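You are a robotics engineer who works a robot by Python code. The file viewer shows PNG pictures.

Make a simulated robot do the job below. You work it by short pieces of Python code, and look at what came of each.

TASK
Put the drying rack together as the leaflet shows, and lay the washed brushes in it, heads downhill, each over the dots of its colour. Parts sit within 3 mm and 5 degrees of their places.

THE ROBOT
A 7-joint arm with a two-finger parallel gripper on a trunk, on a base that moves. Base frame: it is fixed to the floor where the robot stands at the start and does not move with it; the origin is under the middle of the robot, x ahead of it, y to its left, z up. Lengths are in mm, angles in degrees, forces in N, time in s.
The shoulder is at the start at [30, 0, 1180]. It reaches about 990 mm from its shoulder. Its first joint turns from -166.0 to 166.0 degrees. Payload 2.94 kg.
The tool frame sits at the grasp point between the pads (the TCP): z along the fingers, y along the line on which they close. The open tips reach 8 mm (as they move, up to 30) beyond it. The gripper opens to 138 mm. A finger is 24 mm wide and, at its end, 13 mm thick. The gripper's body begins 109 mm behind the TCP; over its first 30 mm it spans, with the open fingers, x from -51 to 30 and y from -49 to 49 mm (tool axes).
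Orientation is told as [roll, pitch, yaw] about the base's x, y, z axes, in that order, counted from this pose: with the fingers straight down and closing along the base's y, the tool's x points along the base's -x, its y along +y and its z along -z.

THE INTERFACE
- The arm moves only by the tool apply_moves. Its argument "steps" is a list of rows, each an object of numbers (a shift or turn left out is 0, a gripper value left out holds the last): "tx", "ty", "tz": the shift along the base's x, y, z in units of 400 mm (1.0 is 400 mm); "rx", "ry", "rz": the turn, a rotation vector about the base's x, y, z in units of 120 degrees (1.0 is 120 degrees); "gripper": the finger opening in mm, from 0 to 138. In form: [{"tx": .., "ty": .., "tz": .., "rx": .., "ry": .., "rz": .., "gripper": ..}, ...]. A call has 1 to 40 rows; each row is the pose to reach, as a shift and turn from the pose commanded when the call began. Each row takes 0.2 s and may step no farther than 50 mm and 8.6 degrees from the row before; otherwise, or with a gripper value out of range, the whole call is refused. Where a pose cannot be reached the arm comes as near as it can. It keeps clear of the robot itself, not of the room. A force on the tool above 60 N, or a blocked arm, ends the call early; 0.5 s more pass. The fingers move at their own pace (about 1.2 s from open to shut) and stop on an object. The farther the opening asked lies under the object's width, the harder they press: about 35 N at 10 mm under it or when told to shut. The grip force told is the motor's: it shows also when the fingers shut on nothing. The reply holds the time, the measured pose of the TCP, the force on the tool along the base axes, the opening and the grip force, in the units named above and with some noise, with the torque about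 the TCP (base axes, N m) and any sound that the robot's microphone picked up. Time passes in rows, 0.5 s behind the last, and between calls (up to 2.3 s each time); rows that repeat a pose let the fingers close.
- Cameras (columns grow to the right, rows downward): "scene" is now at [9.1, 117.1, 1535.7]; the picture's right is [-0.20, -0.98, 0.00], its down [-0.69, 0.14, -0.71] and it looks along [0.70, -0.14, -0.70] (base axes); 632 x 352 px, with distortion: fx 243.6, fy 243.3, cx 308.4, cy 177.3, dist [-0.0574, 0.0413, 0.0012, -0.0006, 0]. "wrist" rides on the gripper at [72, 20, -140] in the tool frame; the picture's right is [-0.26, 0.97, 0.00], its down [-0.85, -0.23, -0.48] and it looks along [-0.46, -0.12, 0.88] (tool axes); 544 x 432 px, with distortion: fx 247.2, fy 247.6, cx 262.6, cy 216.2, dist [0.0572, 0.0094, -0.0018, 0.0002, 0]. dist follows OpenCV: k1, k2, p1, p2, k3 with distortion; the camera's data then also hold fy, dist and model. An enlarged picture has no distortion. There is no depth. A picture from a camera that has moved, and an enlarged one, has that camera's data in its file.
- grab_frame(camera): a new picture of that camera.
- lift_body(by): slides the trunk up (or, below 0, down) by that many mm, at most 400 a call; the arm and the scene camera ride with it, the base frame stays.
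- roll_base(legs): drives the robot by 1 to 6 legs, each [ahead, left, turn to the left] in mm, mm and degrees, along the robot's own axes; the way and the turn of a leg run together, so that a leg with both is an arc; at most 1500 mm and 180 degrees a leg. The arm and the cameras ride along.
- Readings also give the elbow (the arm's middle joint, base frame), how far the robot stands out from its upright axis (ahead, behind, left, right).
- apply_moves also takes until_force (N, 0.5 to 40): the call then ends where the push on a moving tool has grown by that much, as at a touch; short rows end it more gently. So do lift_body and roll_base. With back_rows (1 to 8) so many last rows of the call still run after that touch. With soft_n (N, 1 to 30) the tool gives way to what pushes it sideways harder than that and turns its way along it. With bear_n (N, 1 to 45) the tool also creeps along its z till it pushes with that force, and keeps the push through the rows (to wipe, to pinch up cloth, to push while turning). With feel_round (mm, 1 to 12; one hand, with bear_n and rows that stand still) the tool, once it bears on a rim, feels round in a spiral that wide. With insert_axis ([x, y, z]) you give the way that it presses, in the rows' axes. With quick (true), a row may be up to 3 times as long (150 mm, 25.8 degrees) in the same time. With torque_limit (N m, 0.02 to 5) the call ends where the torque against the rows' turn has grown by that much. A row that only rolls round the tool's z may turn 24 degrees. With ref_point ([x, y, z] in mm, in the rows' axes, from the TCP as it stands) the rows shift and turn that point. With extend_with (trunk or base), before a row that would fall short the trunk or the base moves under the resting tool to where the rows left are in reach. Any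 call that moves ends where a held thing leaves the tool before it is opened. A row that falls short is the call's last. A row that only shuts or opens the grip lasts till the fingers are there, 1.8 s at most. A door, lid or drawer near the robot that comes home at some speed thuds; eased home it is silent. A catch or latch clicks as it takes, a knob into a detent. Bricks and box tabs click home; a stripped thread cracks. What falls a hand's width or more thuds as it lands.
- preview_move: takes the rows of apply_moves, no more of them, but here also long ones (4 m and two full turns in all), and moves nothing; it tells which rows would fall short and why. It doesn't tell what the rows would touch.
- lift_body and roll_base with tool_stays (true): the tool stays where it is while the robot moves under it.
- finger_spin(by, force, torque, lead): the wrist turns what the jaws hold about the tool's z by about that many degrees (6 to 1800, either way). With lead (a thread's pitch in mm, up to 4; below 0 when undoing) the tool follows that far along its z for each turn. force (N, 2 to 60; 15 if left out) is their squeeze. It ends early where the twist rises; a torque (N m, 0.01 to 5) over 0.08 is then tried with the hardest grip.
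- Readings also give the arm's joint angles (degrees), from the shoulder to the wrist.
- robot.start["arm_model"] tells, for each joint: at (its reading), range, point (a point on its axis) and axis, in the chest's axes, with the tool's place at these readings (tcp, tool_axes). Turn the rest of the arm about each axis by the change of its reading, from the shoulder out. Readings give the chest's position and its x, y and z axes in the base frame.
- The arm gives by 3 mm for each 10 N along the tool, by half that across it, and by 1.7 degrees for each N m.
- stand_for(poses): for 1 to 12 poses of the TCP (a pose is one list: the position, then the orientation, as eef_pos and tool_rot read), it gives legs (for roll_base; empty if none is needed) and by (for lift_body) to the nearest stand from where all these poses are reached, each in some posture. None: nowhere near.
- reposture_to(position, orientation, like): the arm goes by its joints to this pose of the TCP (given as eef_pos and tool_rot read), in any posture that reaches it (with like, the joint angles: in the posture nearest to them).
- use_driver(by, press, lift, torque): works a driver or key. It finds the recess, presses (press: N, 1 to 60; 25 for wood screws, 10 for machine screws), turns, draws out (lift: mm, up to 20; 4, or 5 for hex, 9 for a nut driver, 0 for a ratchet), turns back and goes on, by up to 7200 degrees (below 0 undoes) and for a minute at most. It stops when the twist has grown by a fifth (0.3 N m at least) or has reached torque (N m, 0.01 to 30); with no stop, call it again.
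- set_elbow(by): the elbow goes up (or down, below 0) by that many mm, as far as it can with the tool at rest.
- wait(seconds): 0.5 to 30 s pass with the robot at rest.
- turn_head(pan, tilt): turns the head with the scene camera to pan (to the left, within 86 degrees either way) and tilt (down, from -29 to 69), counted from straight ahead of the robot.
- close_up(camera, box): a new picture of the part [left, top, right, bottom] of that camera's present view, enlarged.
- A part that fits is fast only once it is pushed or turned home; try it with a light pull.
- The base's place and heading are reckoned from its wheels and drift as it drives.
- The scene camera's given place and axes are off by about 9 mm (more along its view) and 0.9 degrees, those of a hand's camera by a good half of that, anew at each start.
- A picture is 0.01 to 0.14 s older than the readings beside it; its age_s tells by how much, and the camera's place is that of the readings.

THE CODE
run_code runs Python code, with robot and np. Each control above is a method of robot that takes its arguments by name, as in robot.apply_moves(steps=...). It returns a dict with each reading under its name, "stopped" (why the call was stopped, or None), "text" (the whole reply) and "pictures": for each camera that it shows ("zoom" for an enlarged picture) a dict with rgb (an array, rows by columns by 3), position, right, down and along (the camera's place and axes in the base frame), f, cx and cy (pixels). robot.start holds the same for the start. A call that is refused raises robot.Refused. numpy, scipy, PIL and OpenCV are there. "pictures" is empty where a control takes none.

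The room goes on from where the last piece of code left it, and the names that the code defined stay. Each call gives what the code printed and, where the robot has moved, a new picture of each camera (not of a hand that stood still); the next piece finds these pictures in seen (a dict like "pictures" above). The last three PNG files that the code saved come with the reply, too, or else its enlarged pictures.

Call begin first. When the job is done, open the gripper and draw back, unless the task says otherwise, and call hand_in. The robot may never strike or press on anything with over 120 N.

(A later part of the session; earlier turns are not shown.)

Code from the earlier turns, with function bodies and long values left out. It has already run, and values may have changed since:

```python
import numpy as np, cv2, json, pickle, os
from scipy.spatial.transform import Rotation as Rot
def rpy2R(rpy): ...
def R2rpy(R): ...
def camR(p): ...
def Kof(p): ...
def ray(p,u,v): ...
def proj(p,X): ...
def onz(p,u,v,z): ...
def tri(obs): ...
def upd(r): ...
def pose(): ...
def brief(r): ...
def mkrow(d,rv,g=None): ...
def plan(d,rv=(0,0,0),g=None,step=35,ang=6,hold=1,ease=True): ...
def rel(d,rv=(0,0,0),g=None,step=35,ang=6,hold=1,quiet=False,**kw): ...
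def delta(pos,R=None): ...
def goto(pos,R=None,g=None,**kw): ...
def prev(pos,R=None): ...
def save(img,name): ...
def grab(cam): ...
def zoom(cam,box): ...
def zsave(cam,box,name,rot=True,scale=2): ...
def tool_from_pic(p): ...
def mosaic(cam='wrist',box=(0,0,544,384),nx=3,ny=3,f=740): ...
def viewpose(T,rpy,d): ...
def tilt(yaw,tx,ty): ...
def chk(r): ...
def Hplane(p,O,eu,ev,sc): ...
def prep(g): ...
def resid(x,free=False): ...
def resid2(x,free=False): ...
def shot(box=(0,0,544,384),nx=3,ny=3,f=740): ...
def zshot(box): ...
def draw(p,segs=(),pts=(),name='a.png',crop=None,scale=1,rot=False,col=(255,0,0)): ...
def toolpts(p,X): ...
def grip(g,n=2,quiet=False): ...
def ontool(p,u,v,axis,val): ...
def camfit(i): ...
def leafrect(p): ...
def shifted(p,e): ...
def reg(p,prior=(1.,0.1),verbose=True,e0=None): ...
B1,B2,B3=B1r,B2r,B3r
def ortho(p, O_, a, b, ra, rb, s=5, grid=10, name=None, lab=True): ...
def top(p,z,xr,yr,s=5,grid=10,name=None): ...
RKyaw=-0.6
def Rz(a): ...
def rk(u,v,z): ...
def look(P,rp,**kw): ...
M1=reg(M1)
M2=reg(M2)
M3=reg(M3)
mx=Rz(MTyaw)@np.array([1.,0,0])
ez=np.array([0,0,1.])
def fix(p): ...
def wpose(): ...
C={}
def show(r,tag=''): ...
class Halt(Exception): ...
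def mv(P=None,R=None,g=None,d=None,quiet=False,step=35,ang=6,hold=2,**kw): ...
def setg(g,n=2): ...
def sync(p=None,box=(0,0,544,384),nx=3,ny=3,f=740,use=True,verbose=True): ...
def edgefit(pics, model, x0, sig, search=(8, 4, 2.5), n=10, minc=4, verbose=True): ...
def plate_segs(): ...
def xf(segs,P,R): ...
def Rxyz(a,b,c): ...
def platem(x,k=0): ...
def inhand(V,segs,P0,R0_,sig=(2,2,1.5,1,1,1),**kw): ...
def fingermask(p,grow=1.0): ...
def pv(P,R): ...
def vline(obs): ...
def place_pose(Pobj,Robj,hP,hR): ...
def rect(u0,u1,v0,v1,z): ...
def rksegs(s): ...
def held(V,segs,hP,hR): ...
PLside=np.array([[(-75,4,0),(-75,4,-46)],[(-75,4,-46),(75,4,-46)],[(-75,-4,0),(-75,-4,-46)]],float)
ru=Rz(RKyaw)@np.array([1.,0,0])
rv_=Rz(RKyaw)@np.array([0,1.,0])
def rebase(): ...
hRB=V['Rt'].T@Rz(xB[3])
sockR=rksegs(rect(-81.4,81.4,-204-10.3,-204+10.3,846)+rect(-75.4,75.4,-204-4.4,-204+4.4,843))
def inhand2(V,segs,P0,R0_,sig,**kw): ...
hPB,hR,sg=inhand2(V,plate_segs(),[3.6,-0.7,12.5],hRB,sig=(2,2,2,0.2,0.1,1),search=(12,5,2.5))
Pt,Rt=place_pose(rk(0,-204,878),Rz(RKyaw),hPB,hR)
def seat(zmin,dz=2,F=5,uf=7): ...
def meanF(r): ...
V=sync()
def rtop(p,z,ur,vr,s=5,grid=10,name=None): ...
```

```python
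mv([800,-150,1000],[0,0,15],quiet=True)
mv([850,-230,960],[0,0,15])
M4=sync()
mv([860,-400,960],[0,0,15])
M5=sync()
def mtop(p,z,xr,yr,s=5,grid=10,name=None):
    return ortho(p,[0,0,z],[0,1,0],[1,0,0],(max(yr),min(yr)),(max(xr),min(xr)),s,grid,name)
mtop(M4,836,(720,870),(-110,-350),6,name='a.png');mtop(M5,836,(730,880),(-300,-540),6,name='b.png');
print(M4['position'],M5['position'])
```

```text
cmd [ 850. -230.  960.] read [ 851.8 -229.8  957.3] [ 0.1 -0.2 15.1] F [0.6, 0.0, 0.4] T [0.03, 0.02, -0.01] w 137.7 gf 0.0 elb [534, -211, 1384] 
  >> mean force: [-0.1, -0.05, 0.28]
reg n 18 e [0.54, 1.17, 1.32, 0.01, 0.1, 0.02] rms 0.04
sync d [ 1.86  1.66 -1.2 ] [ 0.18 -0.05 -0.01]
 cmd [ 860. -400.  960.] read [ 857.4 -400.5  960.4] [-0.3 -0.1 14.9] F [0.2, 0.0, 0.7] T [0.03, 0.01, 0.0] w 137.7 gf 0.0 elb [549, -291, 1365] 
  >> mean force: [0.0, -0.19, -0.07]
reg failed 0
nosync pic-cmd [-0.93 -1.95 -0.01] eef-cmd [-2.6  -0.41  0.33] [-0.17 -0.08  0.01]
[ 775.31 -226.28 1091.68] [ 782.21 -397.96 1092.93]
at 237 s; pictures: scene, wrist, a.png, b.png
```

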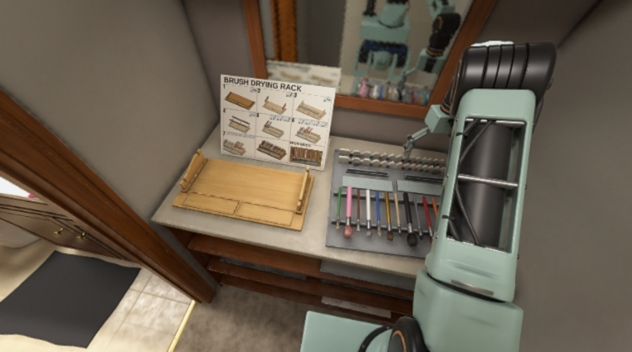

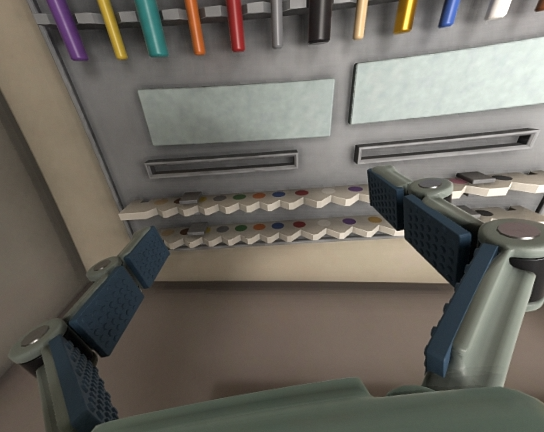

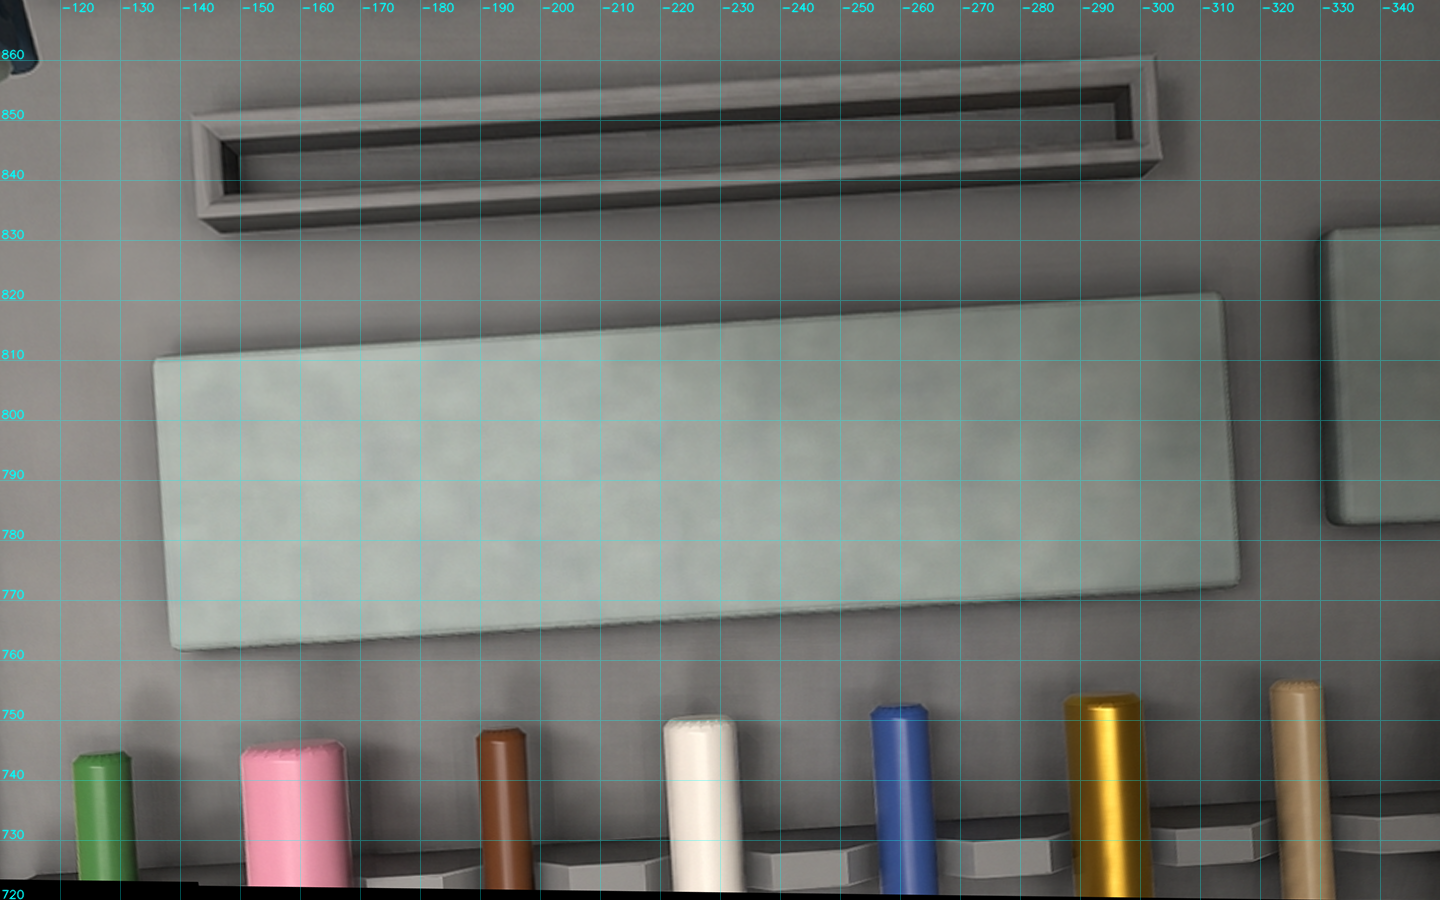

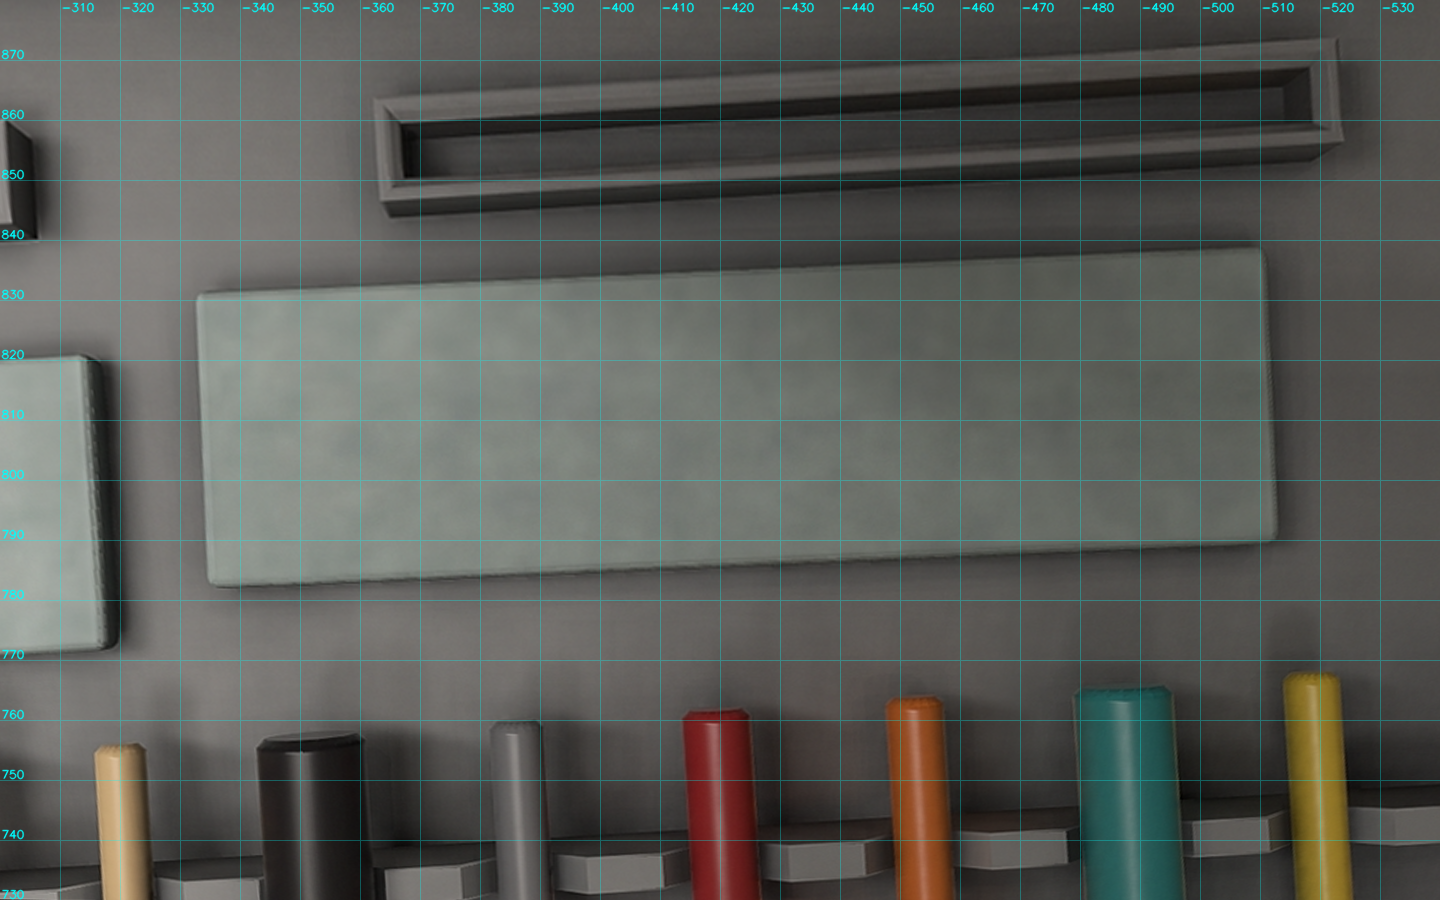

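```python
BN=['green','pink','brown','white','blue','gold','tan','black','grey','red','orange','teal','yellow','purple']
def cylsil(p,A,B,r):
    A=np.array(A,float);B=np.array(B,float);t=(B-A)/np.linalg.norm(B-A)
    w=p['position']-A;w-=t*(w@t);D=np.linalg.norm(w);w/=D;s_=np.cross(t,w)
    c=r/D;return [[A+r*(c*w+sg*np.sqrt(1-c*c)*s_),B+r*(c*w+sg*np.sqrt(1-c*c)*s_)] for sg in (1,-1)]
mv([740,-230,990],[0,0,15],quiet=True);N1=fingermask(sync())
mv([740,-440,990],[0,0,15],quiet=True);N2=fingermask(sync())
mv([740,-335,990],[0,0,15],quiet=True);N3=fingermask(sync())
for n,o in dict(white=[(M1,568,180),(M2,1041,205),(M3,917,335)],pink=[(M1,762,163),(M2,1233,190),(M3,1120,315)],blue=[(M1,473,187),(M2,945,212),(M3,813,342)],black=[(M1,179,214),(M2,666,239),(M3,500,393)]).items(): print(n,*tri(o))
save(np.vstack([mtop(p,850,(560,780),(-100,-560),3) for p in (N1,N2)]),'a.png')
save(N3['rgb'],'b.png')
```

```text
reg failed 5
nosync pic-cmd [-2.72  0.07 -0.13] eef-cmd [-1.41  1.84  0.53] [ 0.16  0.16 -0.07]
reg failed 0
nosync pic-cmd [ 0.76 -0.24  1.18] eef-cmd [ 0.59 -0.95  1.63] [-0.05  0.   -0.01]
reg failed 0
nosync pic-cmd [ 1.    0.32 -1.12] eef-cmd [ 0.54  0.95 -0.07] [-0.07  0.   -0.08]
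white [ 750.15 -226.51  850.79] [0.39 0.77 0.44]
pink [ 746.38 -162.9   853.07] [0.31 0.59 0.37]
blue [ 751.93 -258.46  848.26] [0.37 0.7  0.43]
black [ 757.73 -354.09  853.61] [0.78 0.71 0.72]
at 245 s; pictures: scene, wrist, a.png, b.png
```

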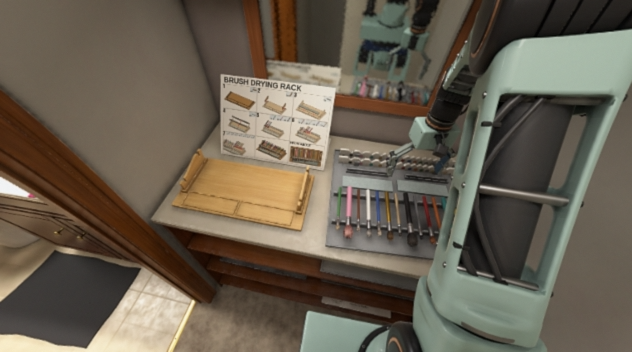

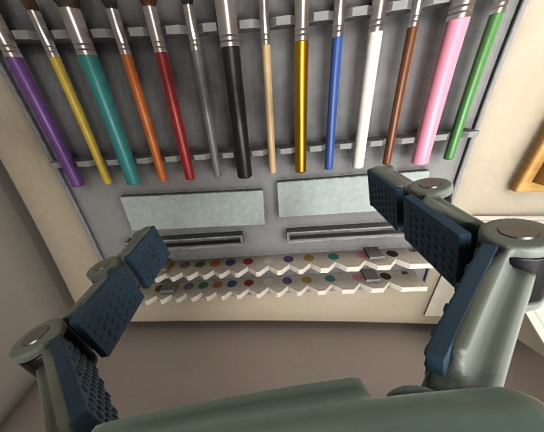

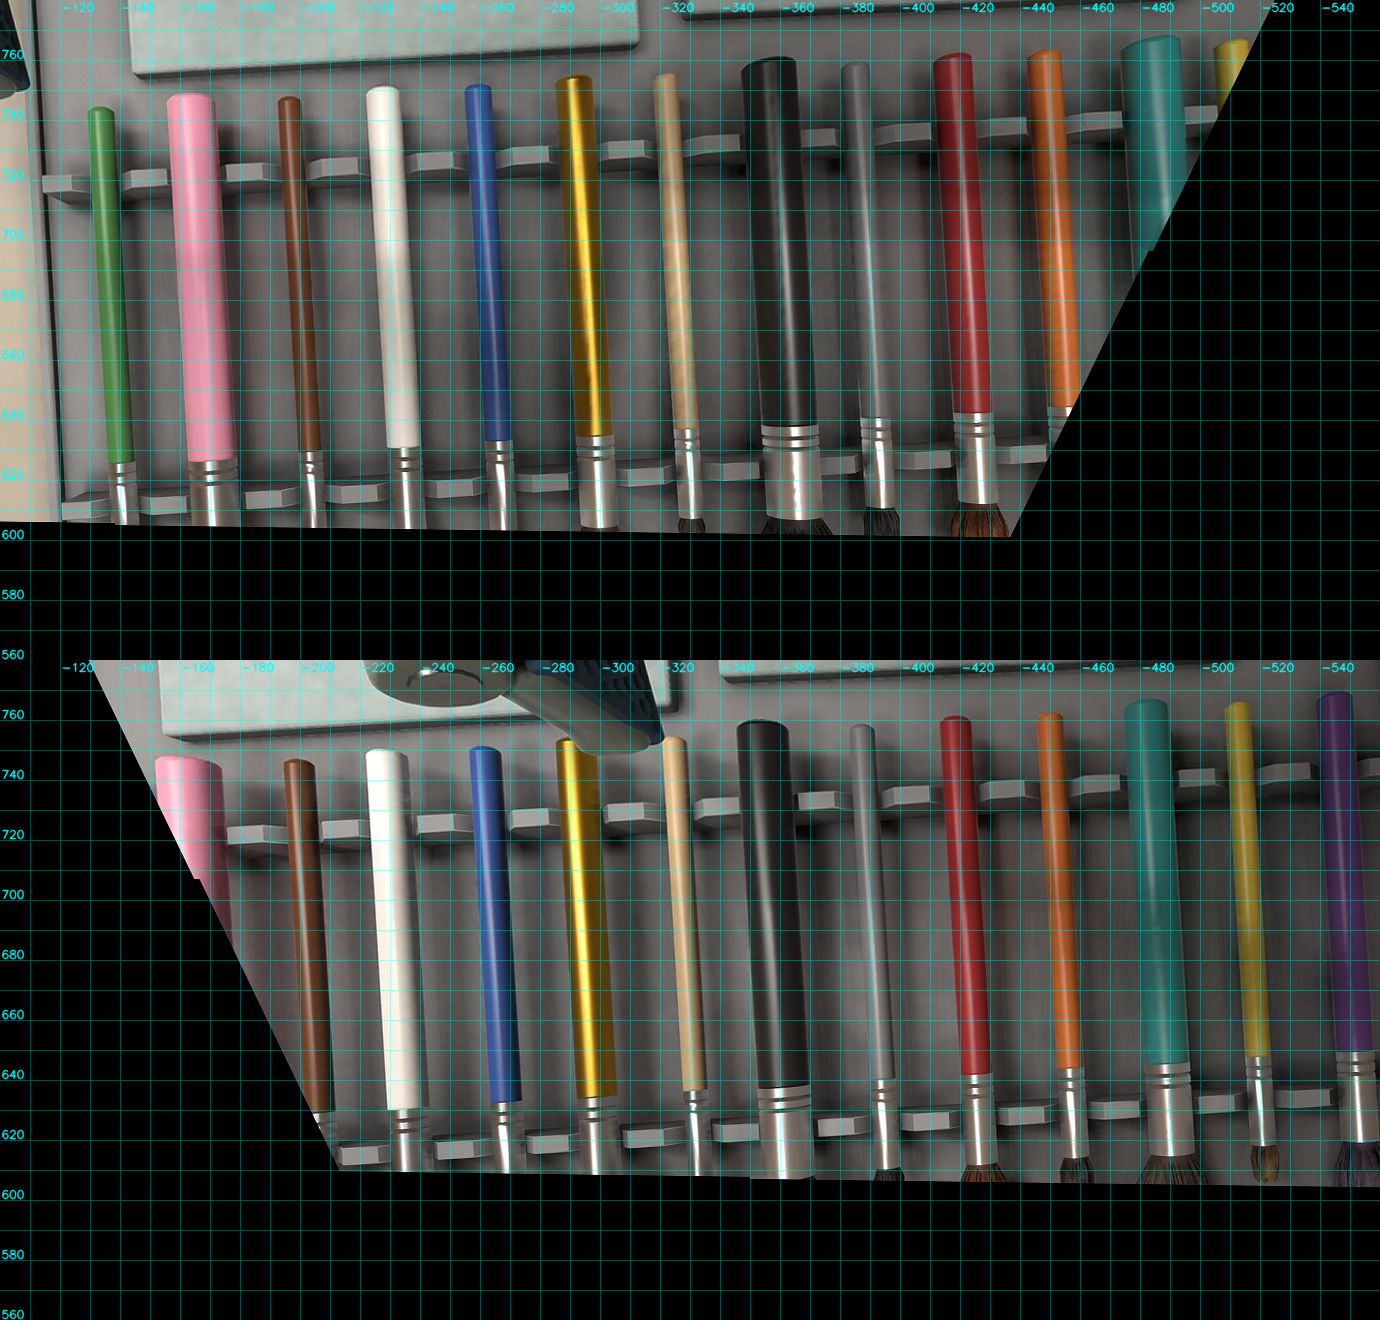

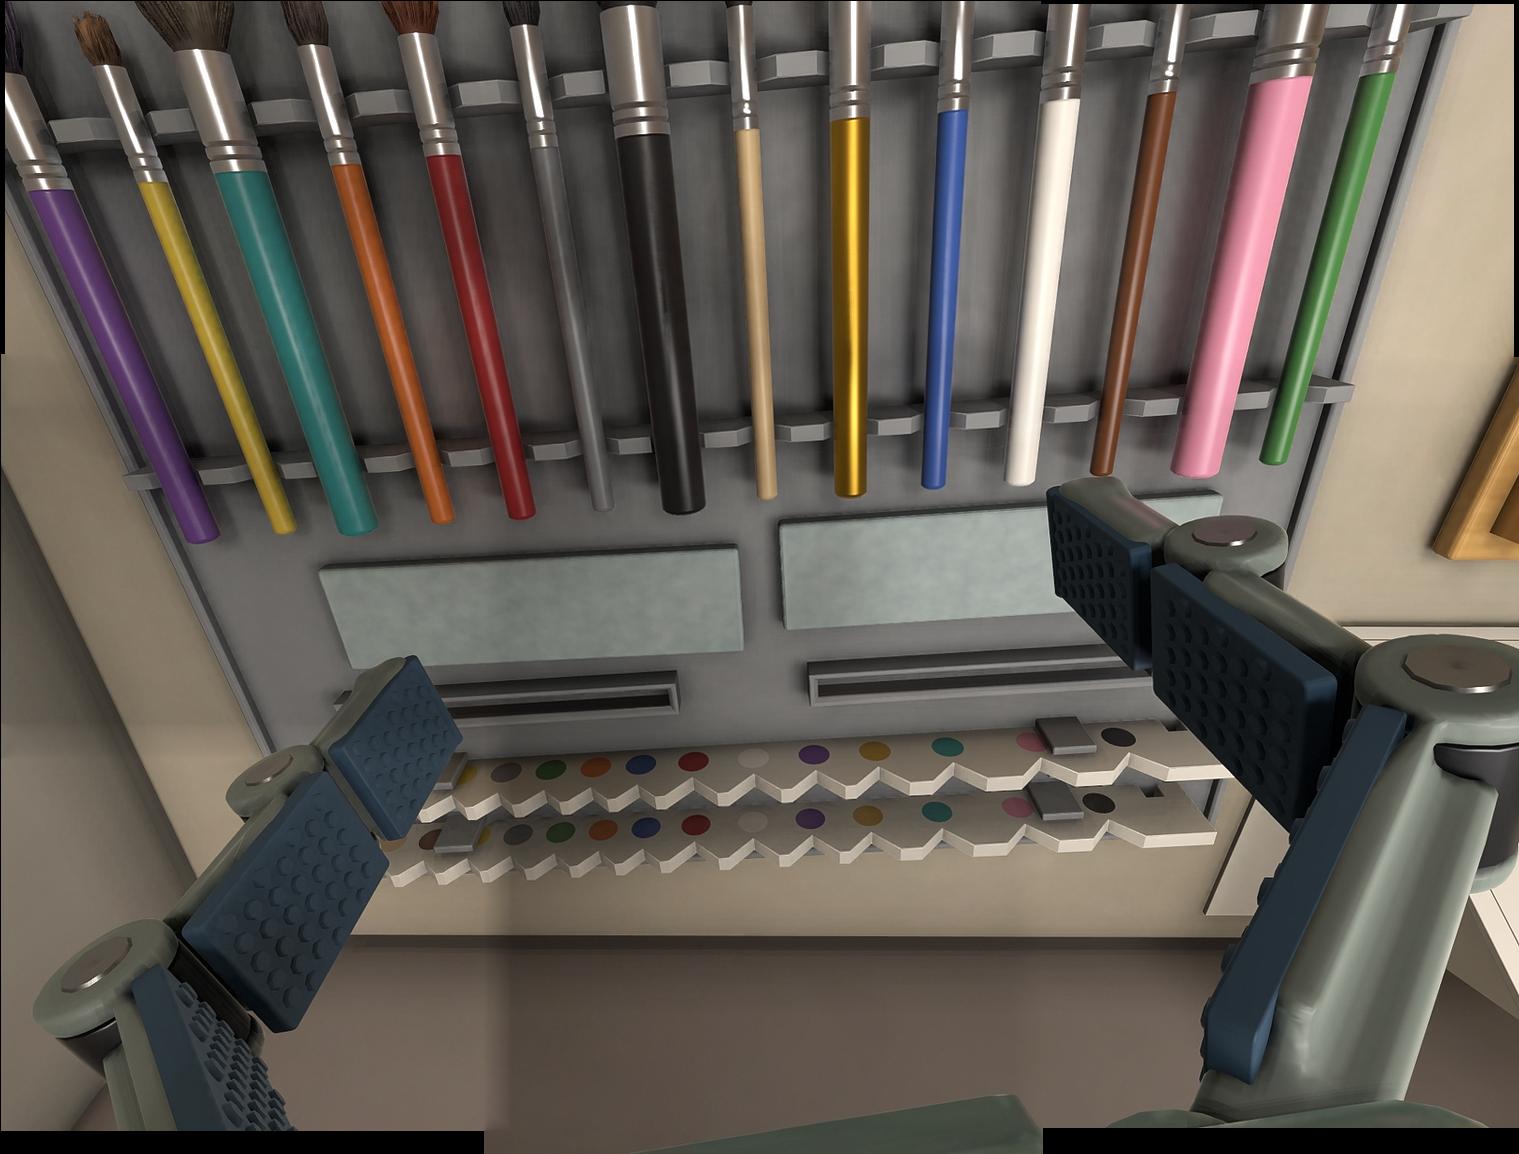

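```python
def padsegs(L=178.6,Wd=49.2): return np.array(rect(-L/2,L/2,-Wd/2,Wd/2,0),float)
def padm(x,k=0): return xf(padsegs(x[4],x[5]),x[:3],Rz(x[3]))
pA=edgefit([fingermask(M4),N3,fingermask(M1)],padm,[791.3,-226,836,-86.5,178.6,49.2],[2,2,1,1,2,2])
pB=edgefit([fingermask(M5),N3,N2],padm,[810.4,-422,836,-87.6,178.6,49.2],[2,2,1,1,2,2])
mv([pA[0],pA[1],930],[0,0,-86.5],g=0)
mv([pA[0],pA[1],872],quiet=True)
V=fingermask(sync(box=(100,0,400,380),nx=2,ny=3,f=900))
x=edgefit([V],padm,pA,[2,2,0.3,1,0.2,0.2]);draw(V,padm(x),name='a.png');
r=seat(858,dz=1.5,F=2.0,uf=4)
```

```text
fit [791.61, -226.04, 833.4, -86.51, 180.2, 49.44] sd [0.07, 0.06, 0.43, 0.06, 0.34, 0.11] n 101 inl 93 med 0.33
fit [810.85, -422.75, 832.79, -87.56, 180.16, 49.49] sd [0.07, 0.07, 0.23, 0.06, 0.2, 0.1] n 111 inl 82 med 0.27
 cmd [ 791.6 -226.   930. ] read [ 790.7 -228.3  931.9] [ -0.2  -0.2 -86.4] F [0.4, 0.0, -0.6] T [0.0, 0.03, -0.02] w 0.0 gf 27.4 elb [507, -141, 1394] 
  >> mean force: [-0.14, 0.27, -0.12]
reg failed 0
nosync pic-cmd [ 1.27 -3.25 -0.55] eef-cmd [-1.28 -1.11  0.23] [-0.16 -0.16  0.17]
fit [790.61, -226.46, 833.34, -86.52, 180.2, 49.15] sd [0.09, 0.11, 0.32, 0.09, 0.2, 0.12] n 23 inl 23 med 0.11
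z 870.4 read [ 789.7 -228.4  871.3] [  0.   -0.3 -86.2] F [ 0.1  -0.26  0.05] T [0.01, 0.01, 0.03] 
z 868.9 read [ 790.7 -226.8  870.9] [  0.   -0.3 -86.2] F [-0.14 -0.02  0.07] T [-0.02, -0.04, 0.0] 
z 867.4 read [ 790.2 -228.   868.8] [  0.   -0.3 -86.2] F [ 0.2  -0.11 -0.1 ] T [-0.02, -0.03, 0.0] 
z 865.9 read [ 791.  -227.8  867.6] [  0.   -0.3 -86.2] F [0.09 0.17 0.08] T [-0.04, -0.02, -0.01] 
z 864.4 read [ 791. -227.  866.] [  0.   -0.3 -86.2] F [-0.25 -0.04 -0.03] T [0.01, -0.02, 0.01] 
z 862.9 read [ 790.4 -227.1  865.2] [  0.   -0.2 -86.2] F [-0.37 -0.09  2.52] T [0.02, 0.02, 0.01]
at 258 s; pictures: scene, wrist, a.png
```

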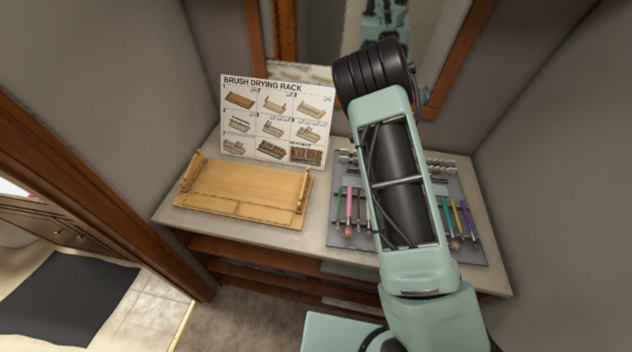

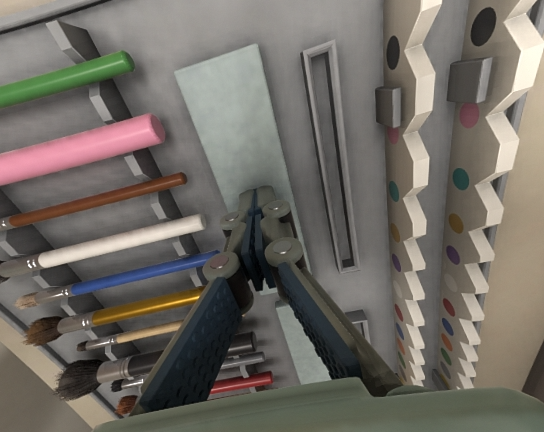

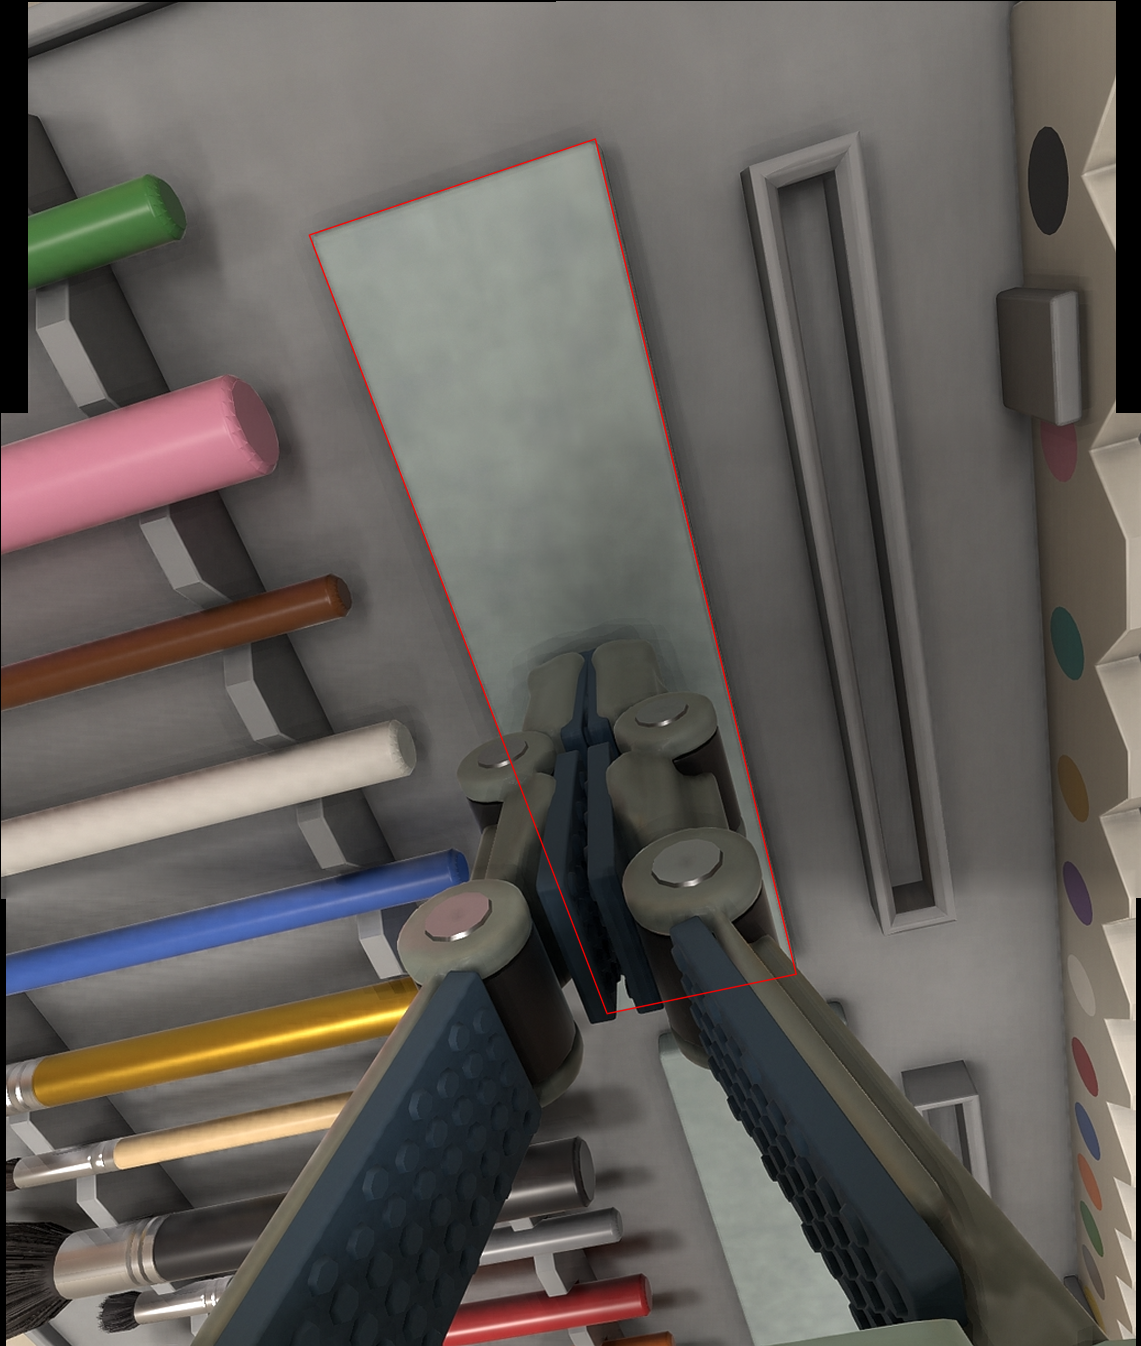

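```python
r=mv(d=4.3*mx+[0,0,-0.3],step=1,until_force=8)
r=mv(d=[0,0,22],step=8)
setg(55)
V=fingermask(sync(box=(100,0,400,380),nx=2,ny=3,f=900))
pA=edgefit([V],padm,np.r_[pA[:2]+4*mx[:2],833.4,-86.5,180.2,49.3],[3,2,0.2,2,0.2,0.2],search=(14,5,2.5));draw(V,padm(pA),name='a.png');
print(V['Rt'].T@(pA[:3]-V['tcp']))
```

```text
cmd [ 795.9 -227.2  862.6] read [ 793.7 -227.8  864.4] [ -0.1  -0.2 -86.2] F [-1.4, 0.2, 3.8] T [0.04, 0.02, 0.01] w 0.0 gf 28.9 elb [532, -139, 1352] 
  >> mean force: [-1.83, -0.34, 4.61]
 cmd [ 795.9 -227.2  884.6] read [ 795.9 -228.8  884.2] [  0.   -0.3 -86.2] F [-0.2, 0.3, -0.2] T [0.0, 0.02, 0.0] w 0.0 gf 27.3 elb [526, -139, 1362] 
  >> mean force: [-0.01, -0.23, -0.29]
grip cmd [ 795.9 -227.2  884.6] read [ 795.9 -228.8  884.2] [  0.   -0.3 -86.2] F [-0.1, 0.1, -0.7] T [-0.02, 0.02, 0.01] w 54.9 gf 0.0 elb [526, -139, 1362] 
  >> mean force: [0.05, 0.04, 0.02]
reg failed 0
nosync pic-cmd [ 0.74 -1.71 -0.13] eef-cmd [ 0.03 -1.51 -0.36] [ 0.01  0.07 -0.06]
fit [793.83, -226.75, 832.94, -86.5, 180.09, 49.32] sd [0.06, 0.13, 0.31, 0.07, 0.29, 0.1] n 40 inl 37 med 0.18
[ 1.86 -2.3  51.48]
at 263 s; pictures: scene, wrist, a.png
```

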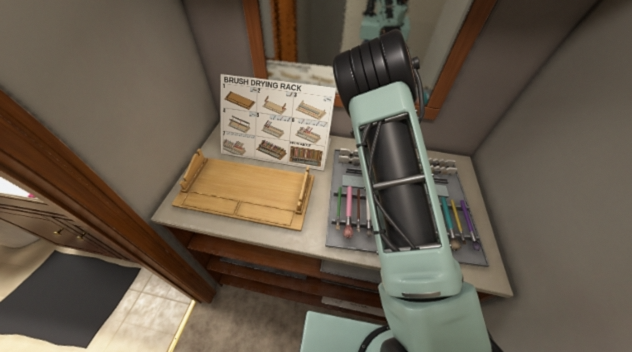

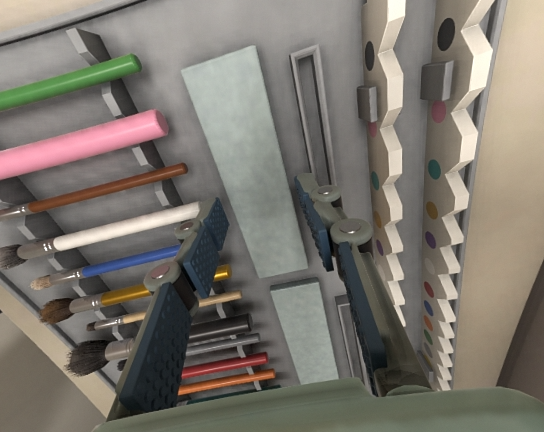

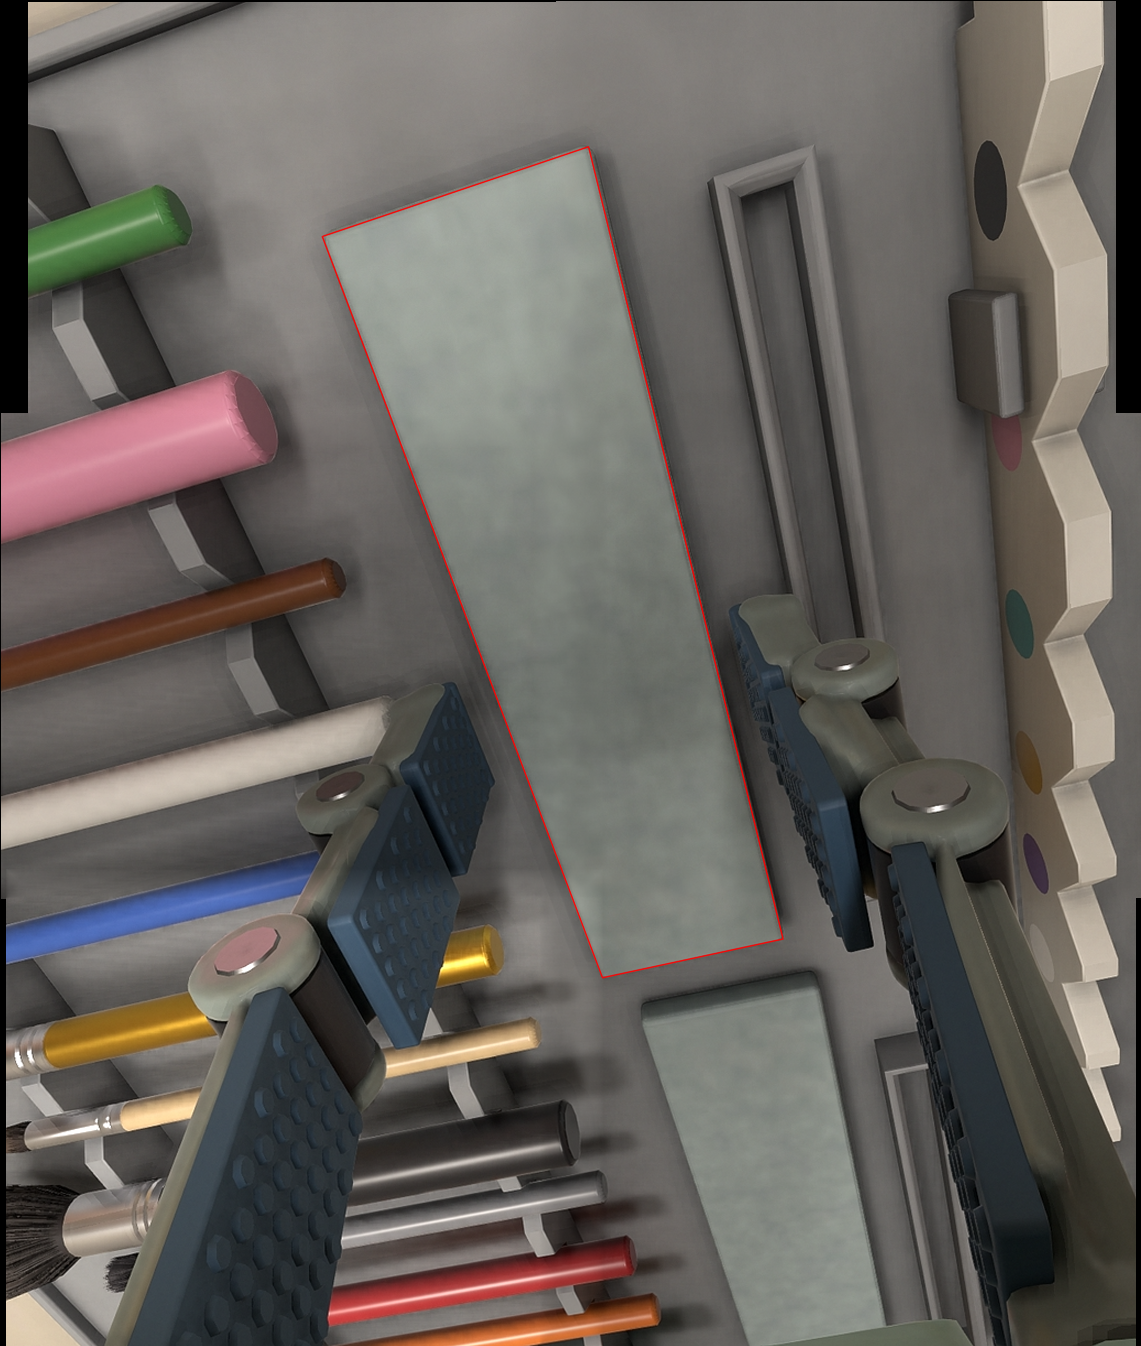

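```python
Rg=rpy2R([0,0,pA[3]])
Pg=np.r_[pA[:2]+0.8*mx[:2],859.6]
mv(np.r_[Pg[:2],882],Rg,quiet=True)
r=mv(Pg,Rg,step=2,until_force=2.5)
V=fingermask(sync(box=(100,0,400,380),nx=2,ny=3,f=900))
x=edgefit([V],padm,pA,[2,2,1,2,0.1,0.2],search=(10,5,2.5));draw(V,padm(x),name='a.png');
print(V['Rt'].T@(x[:3]-V['tcp']))
```

```text
cmd [ 794.6 -226.7  859.6] read [ 792.8 -226.8  861.7] [ -0.1  -0.3 -86.2] F [0.2, -0.2, 0.9] T [-0.05, 0.01, 0.0] w 54.9 gf 0.1 elb [531, -139, 1352] 
  >> mean force: [0.08, -0.26, -0.24]
reg failed 0
nosync pic-cmd [-1.14 -1.21  1.78] eef-cmd [-1.8   0.05  2.33] [-0.18 -0.14  0.14]
fit [793.23, -227.6, 833.26, -86.5, 180.1, 49.26] sd [0.05, 0.06, 0.12, 0.06, 0.1, 0.07] n 40 inl 38 med 0.19
[-0.38 -0.52 27.71]
at 267 s; pictures: scene, wrist, a.png
```

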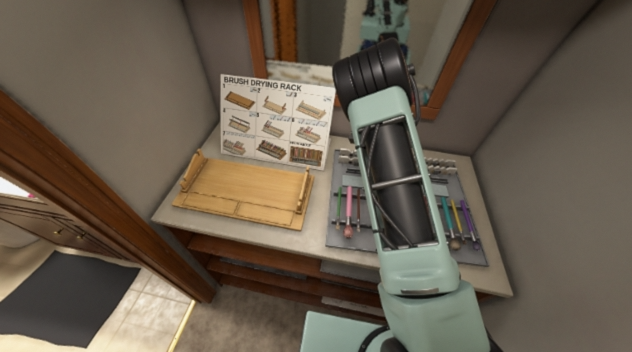

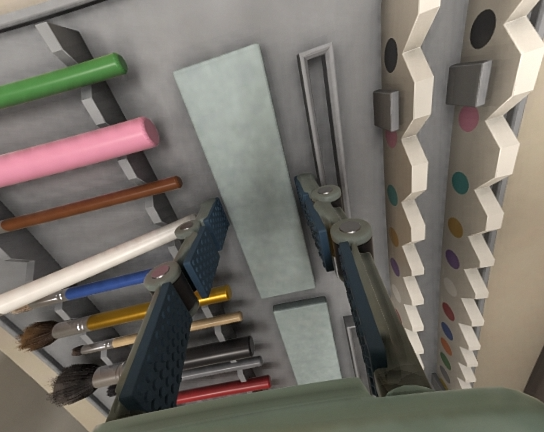

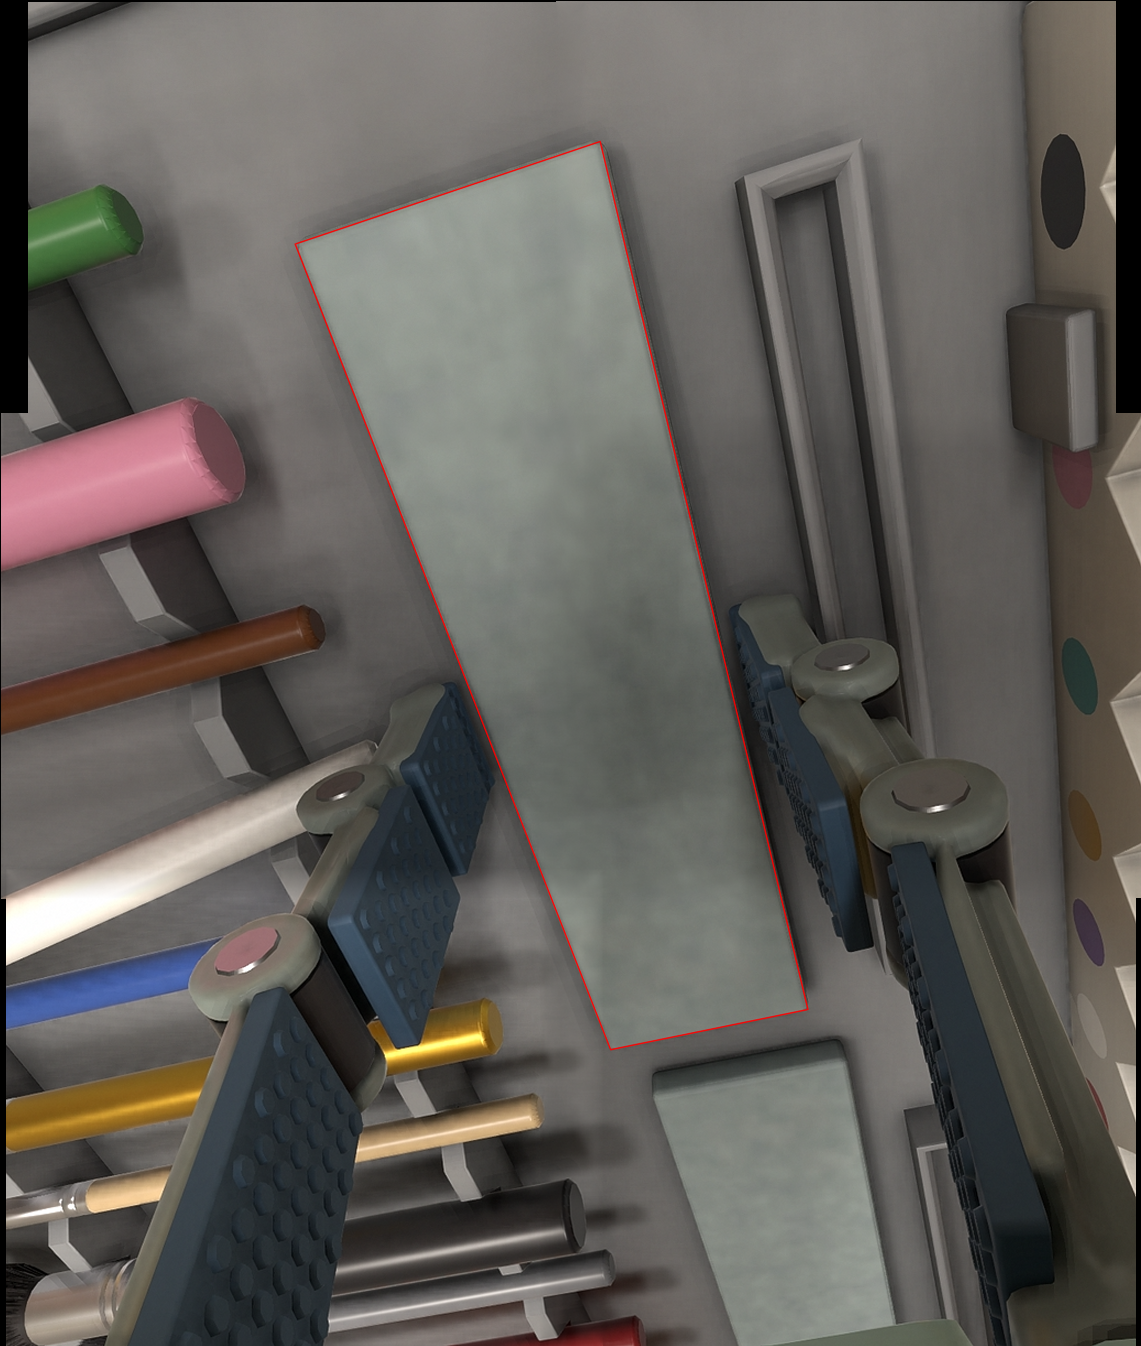

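```python
S=grab('scene');u,v=proj(S,[720,-230,850])[0]
zs=zsave('scene',[u-53,v-32,u+53,v+28],'b.png',rot=False)
z=zsave('wrist',[0,170,250,370],'a.png',rot=False)
```

```text
at 267 s; pictures: b.png, a.png
```

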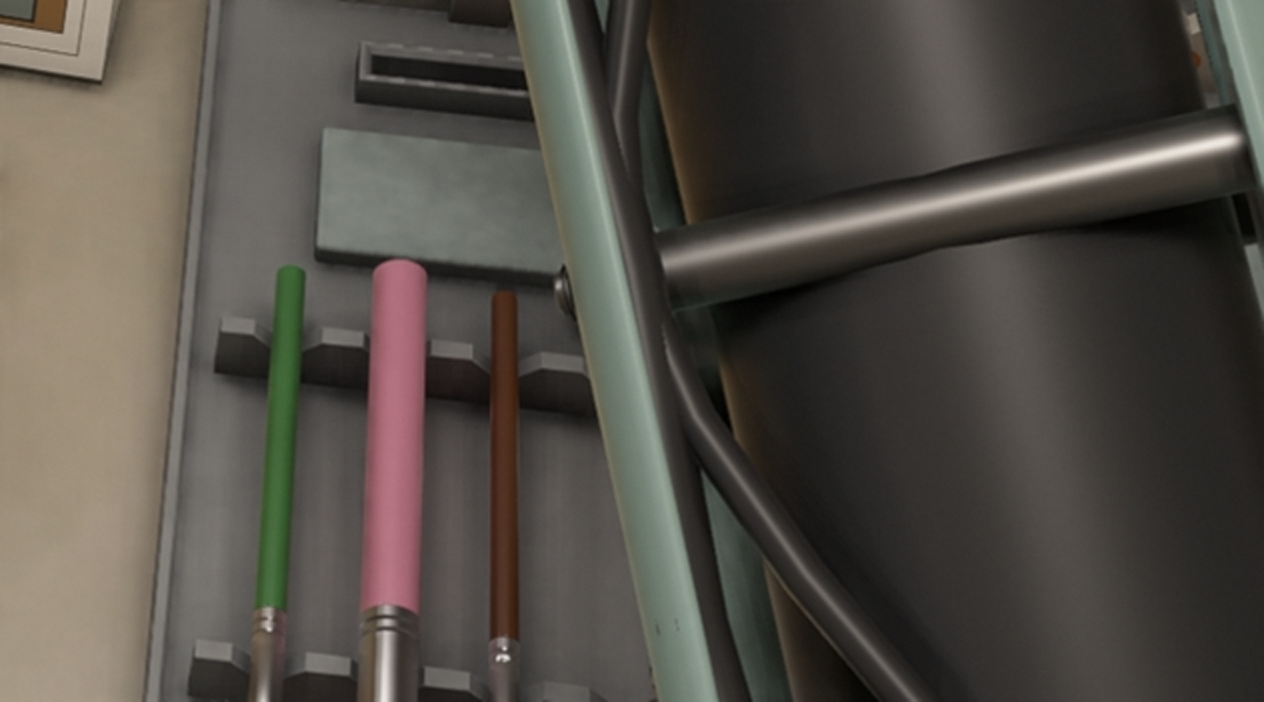

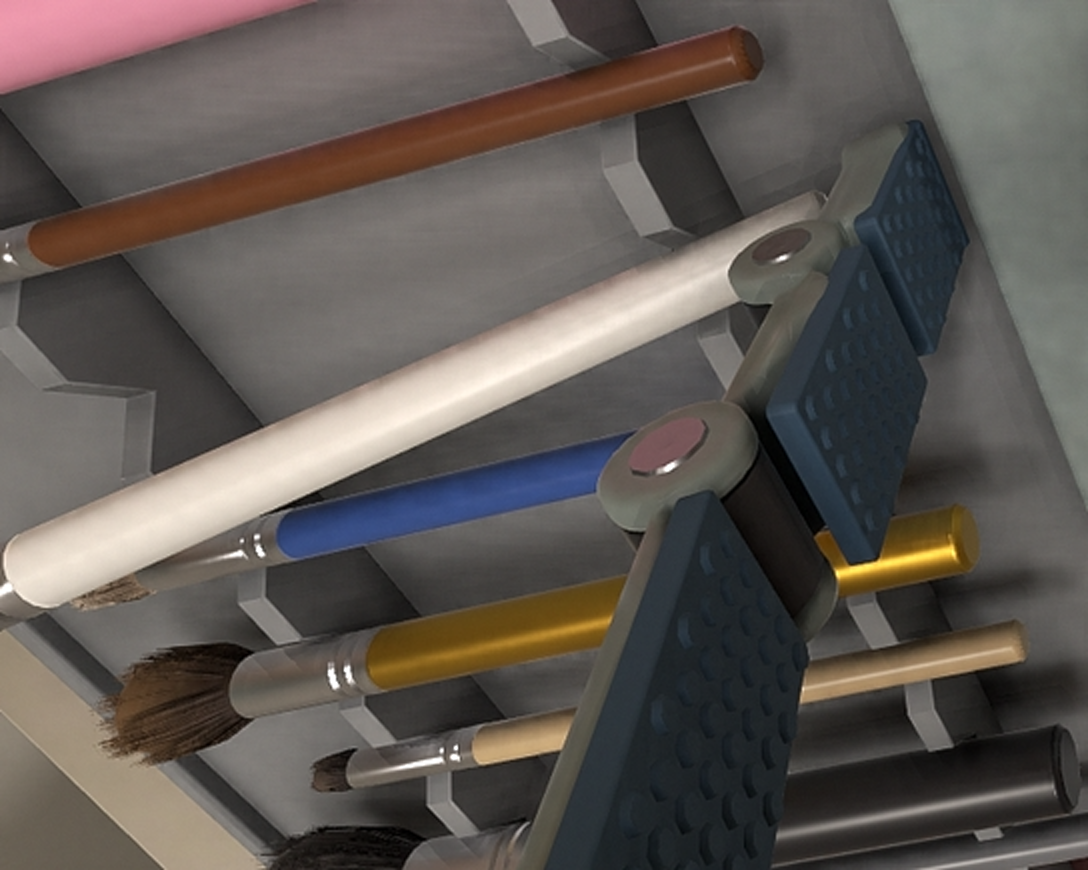

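```python
r=mv(d=[0,0,5],step=0.3)
save(grab('wrist')['rgb'],'b.png')
r=mv(d=[0,0,7],step=0.4)
z=zsave('wrist',[0,170,250,370],'a.png',rot=False)
```

```text
cmd [ 793.6 -227.1  866. ] read [ 794.6 -226.4  866.4] [  0.   -0.3 -86.2] F [0.8, 1.1, -0.6] T [0.02, 0.0, -0.01] w 54.9 gf 0.0 elb [530, -138, 1356] 
  >> mean force: [-0.23, 0.47, 0.54]
 cmd [ 793.6 -227.1  873. ] read [ 793.9 -227.4  872.1] [  0.   -0.3 -86.2] F [0.0, 0.6, 0.0] T [0.0, 0.0, -0.01] w 54.9 gf 0.0 elb [528, -137, 1356] 
  >> mean force: [-0.13, 0.16, -0.46]
at 276 s; pictures: scene, wrist, b.png, a.png
```

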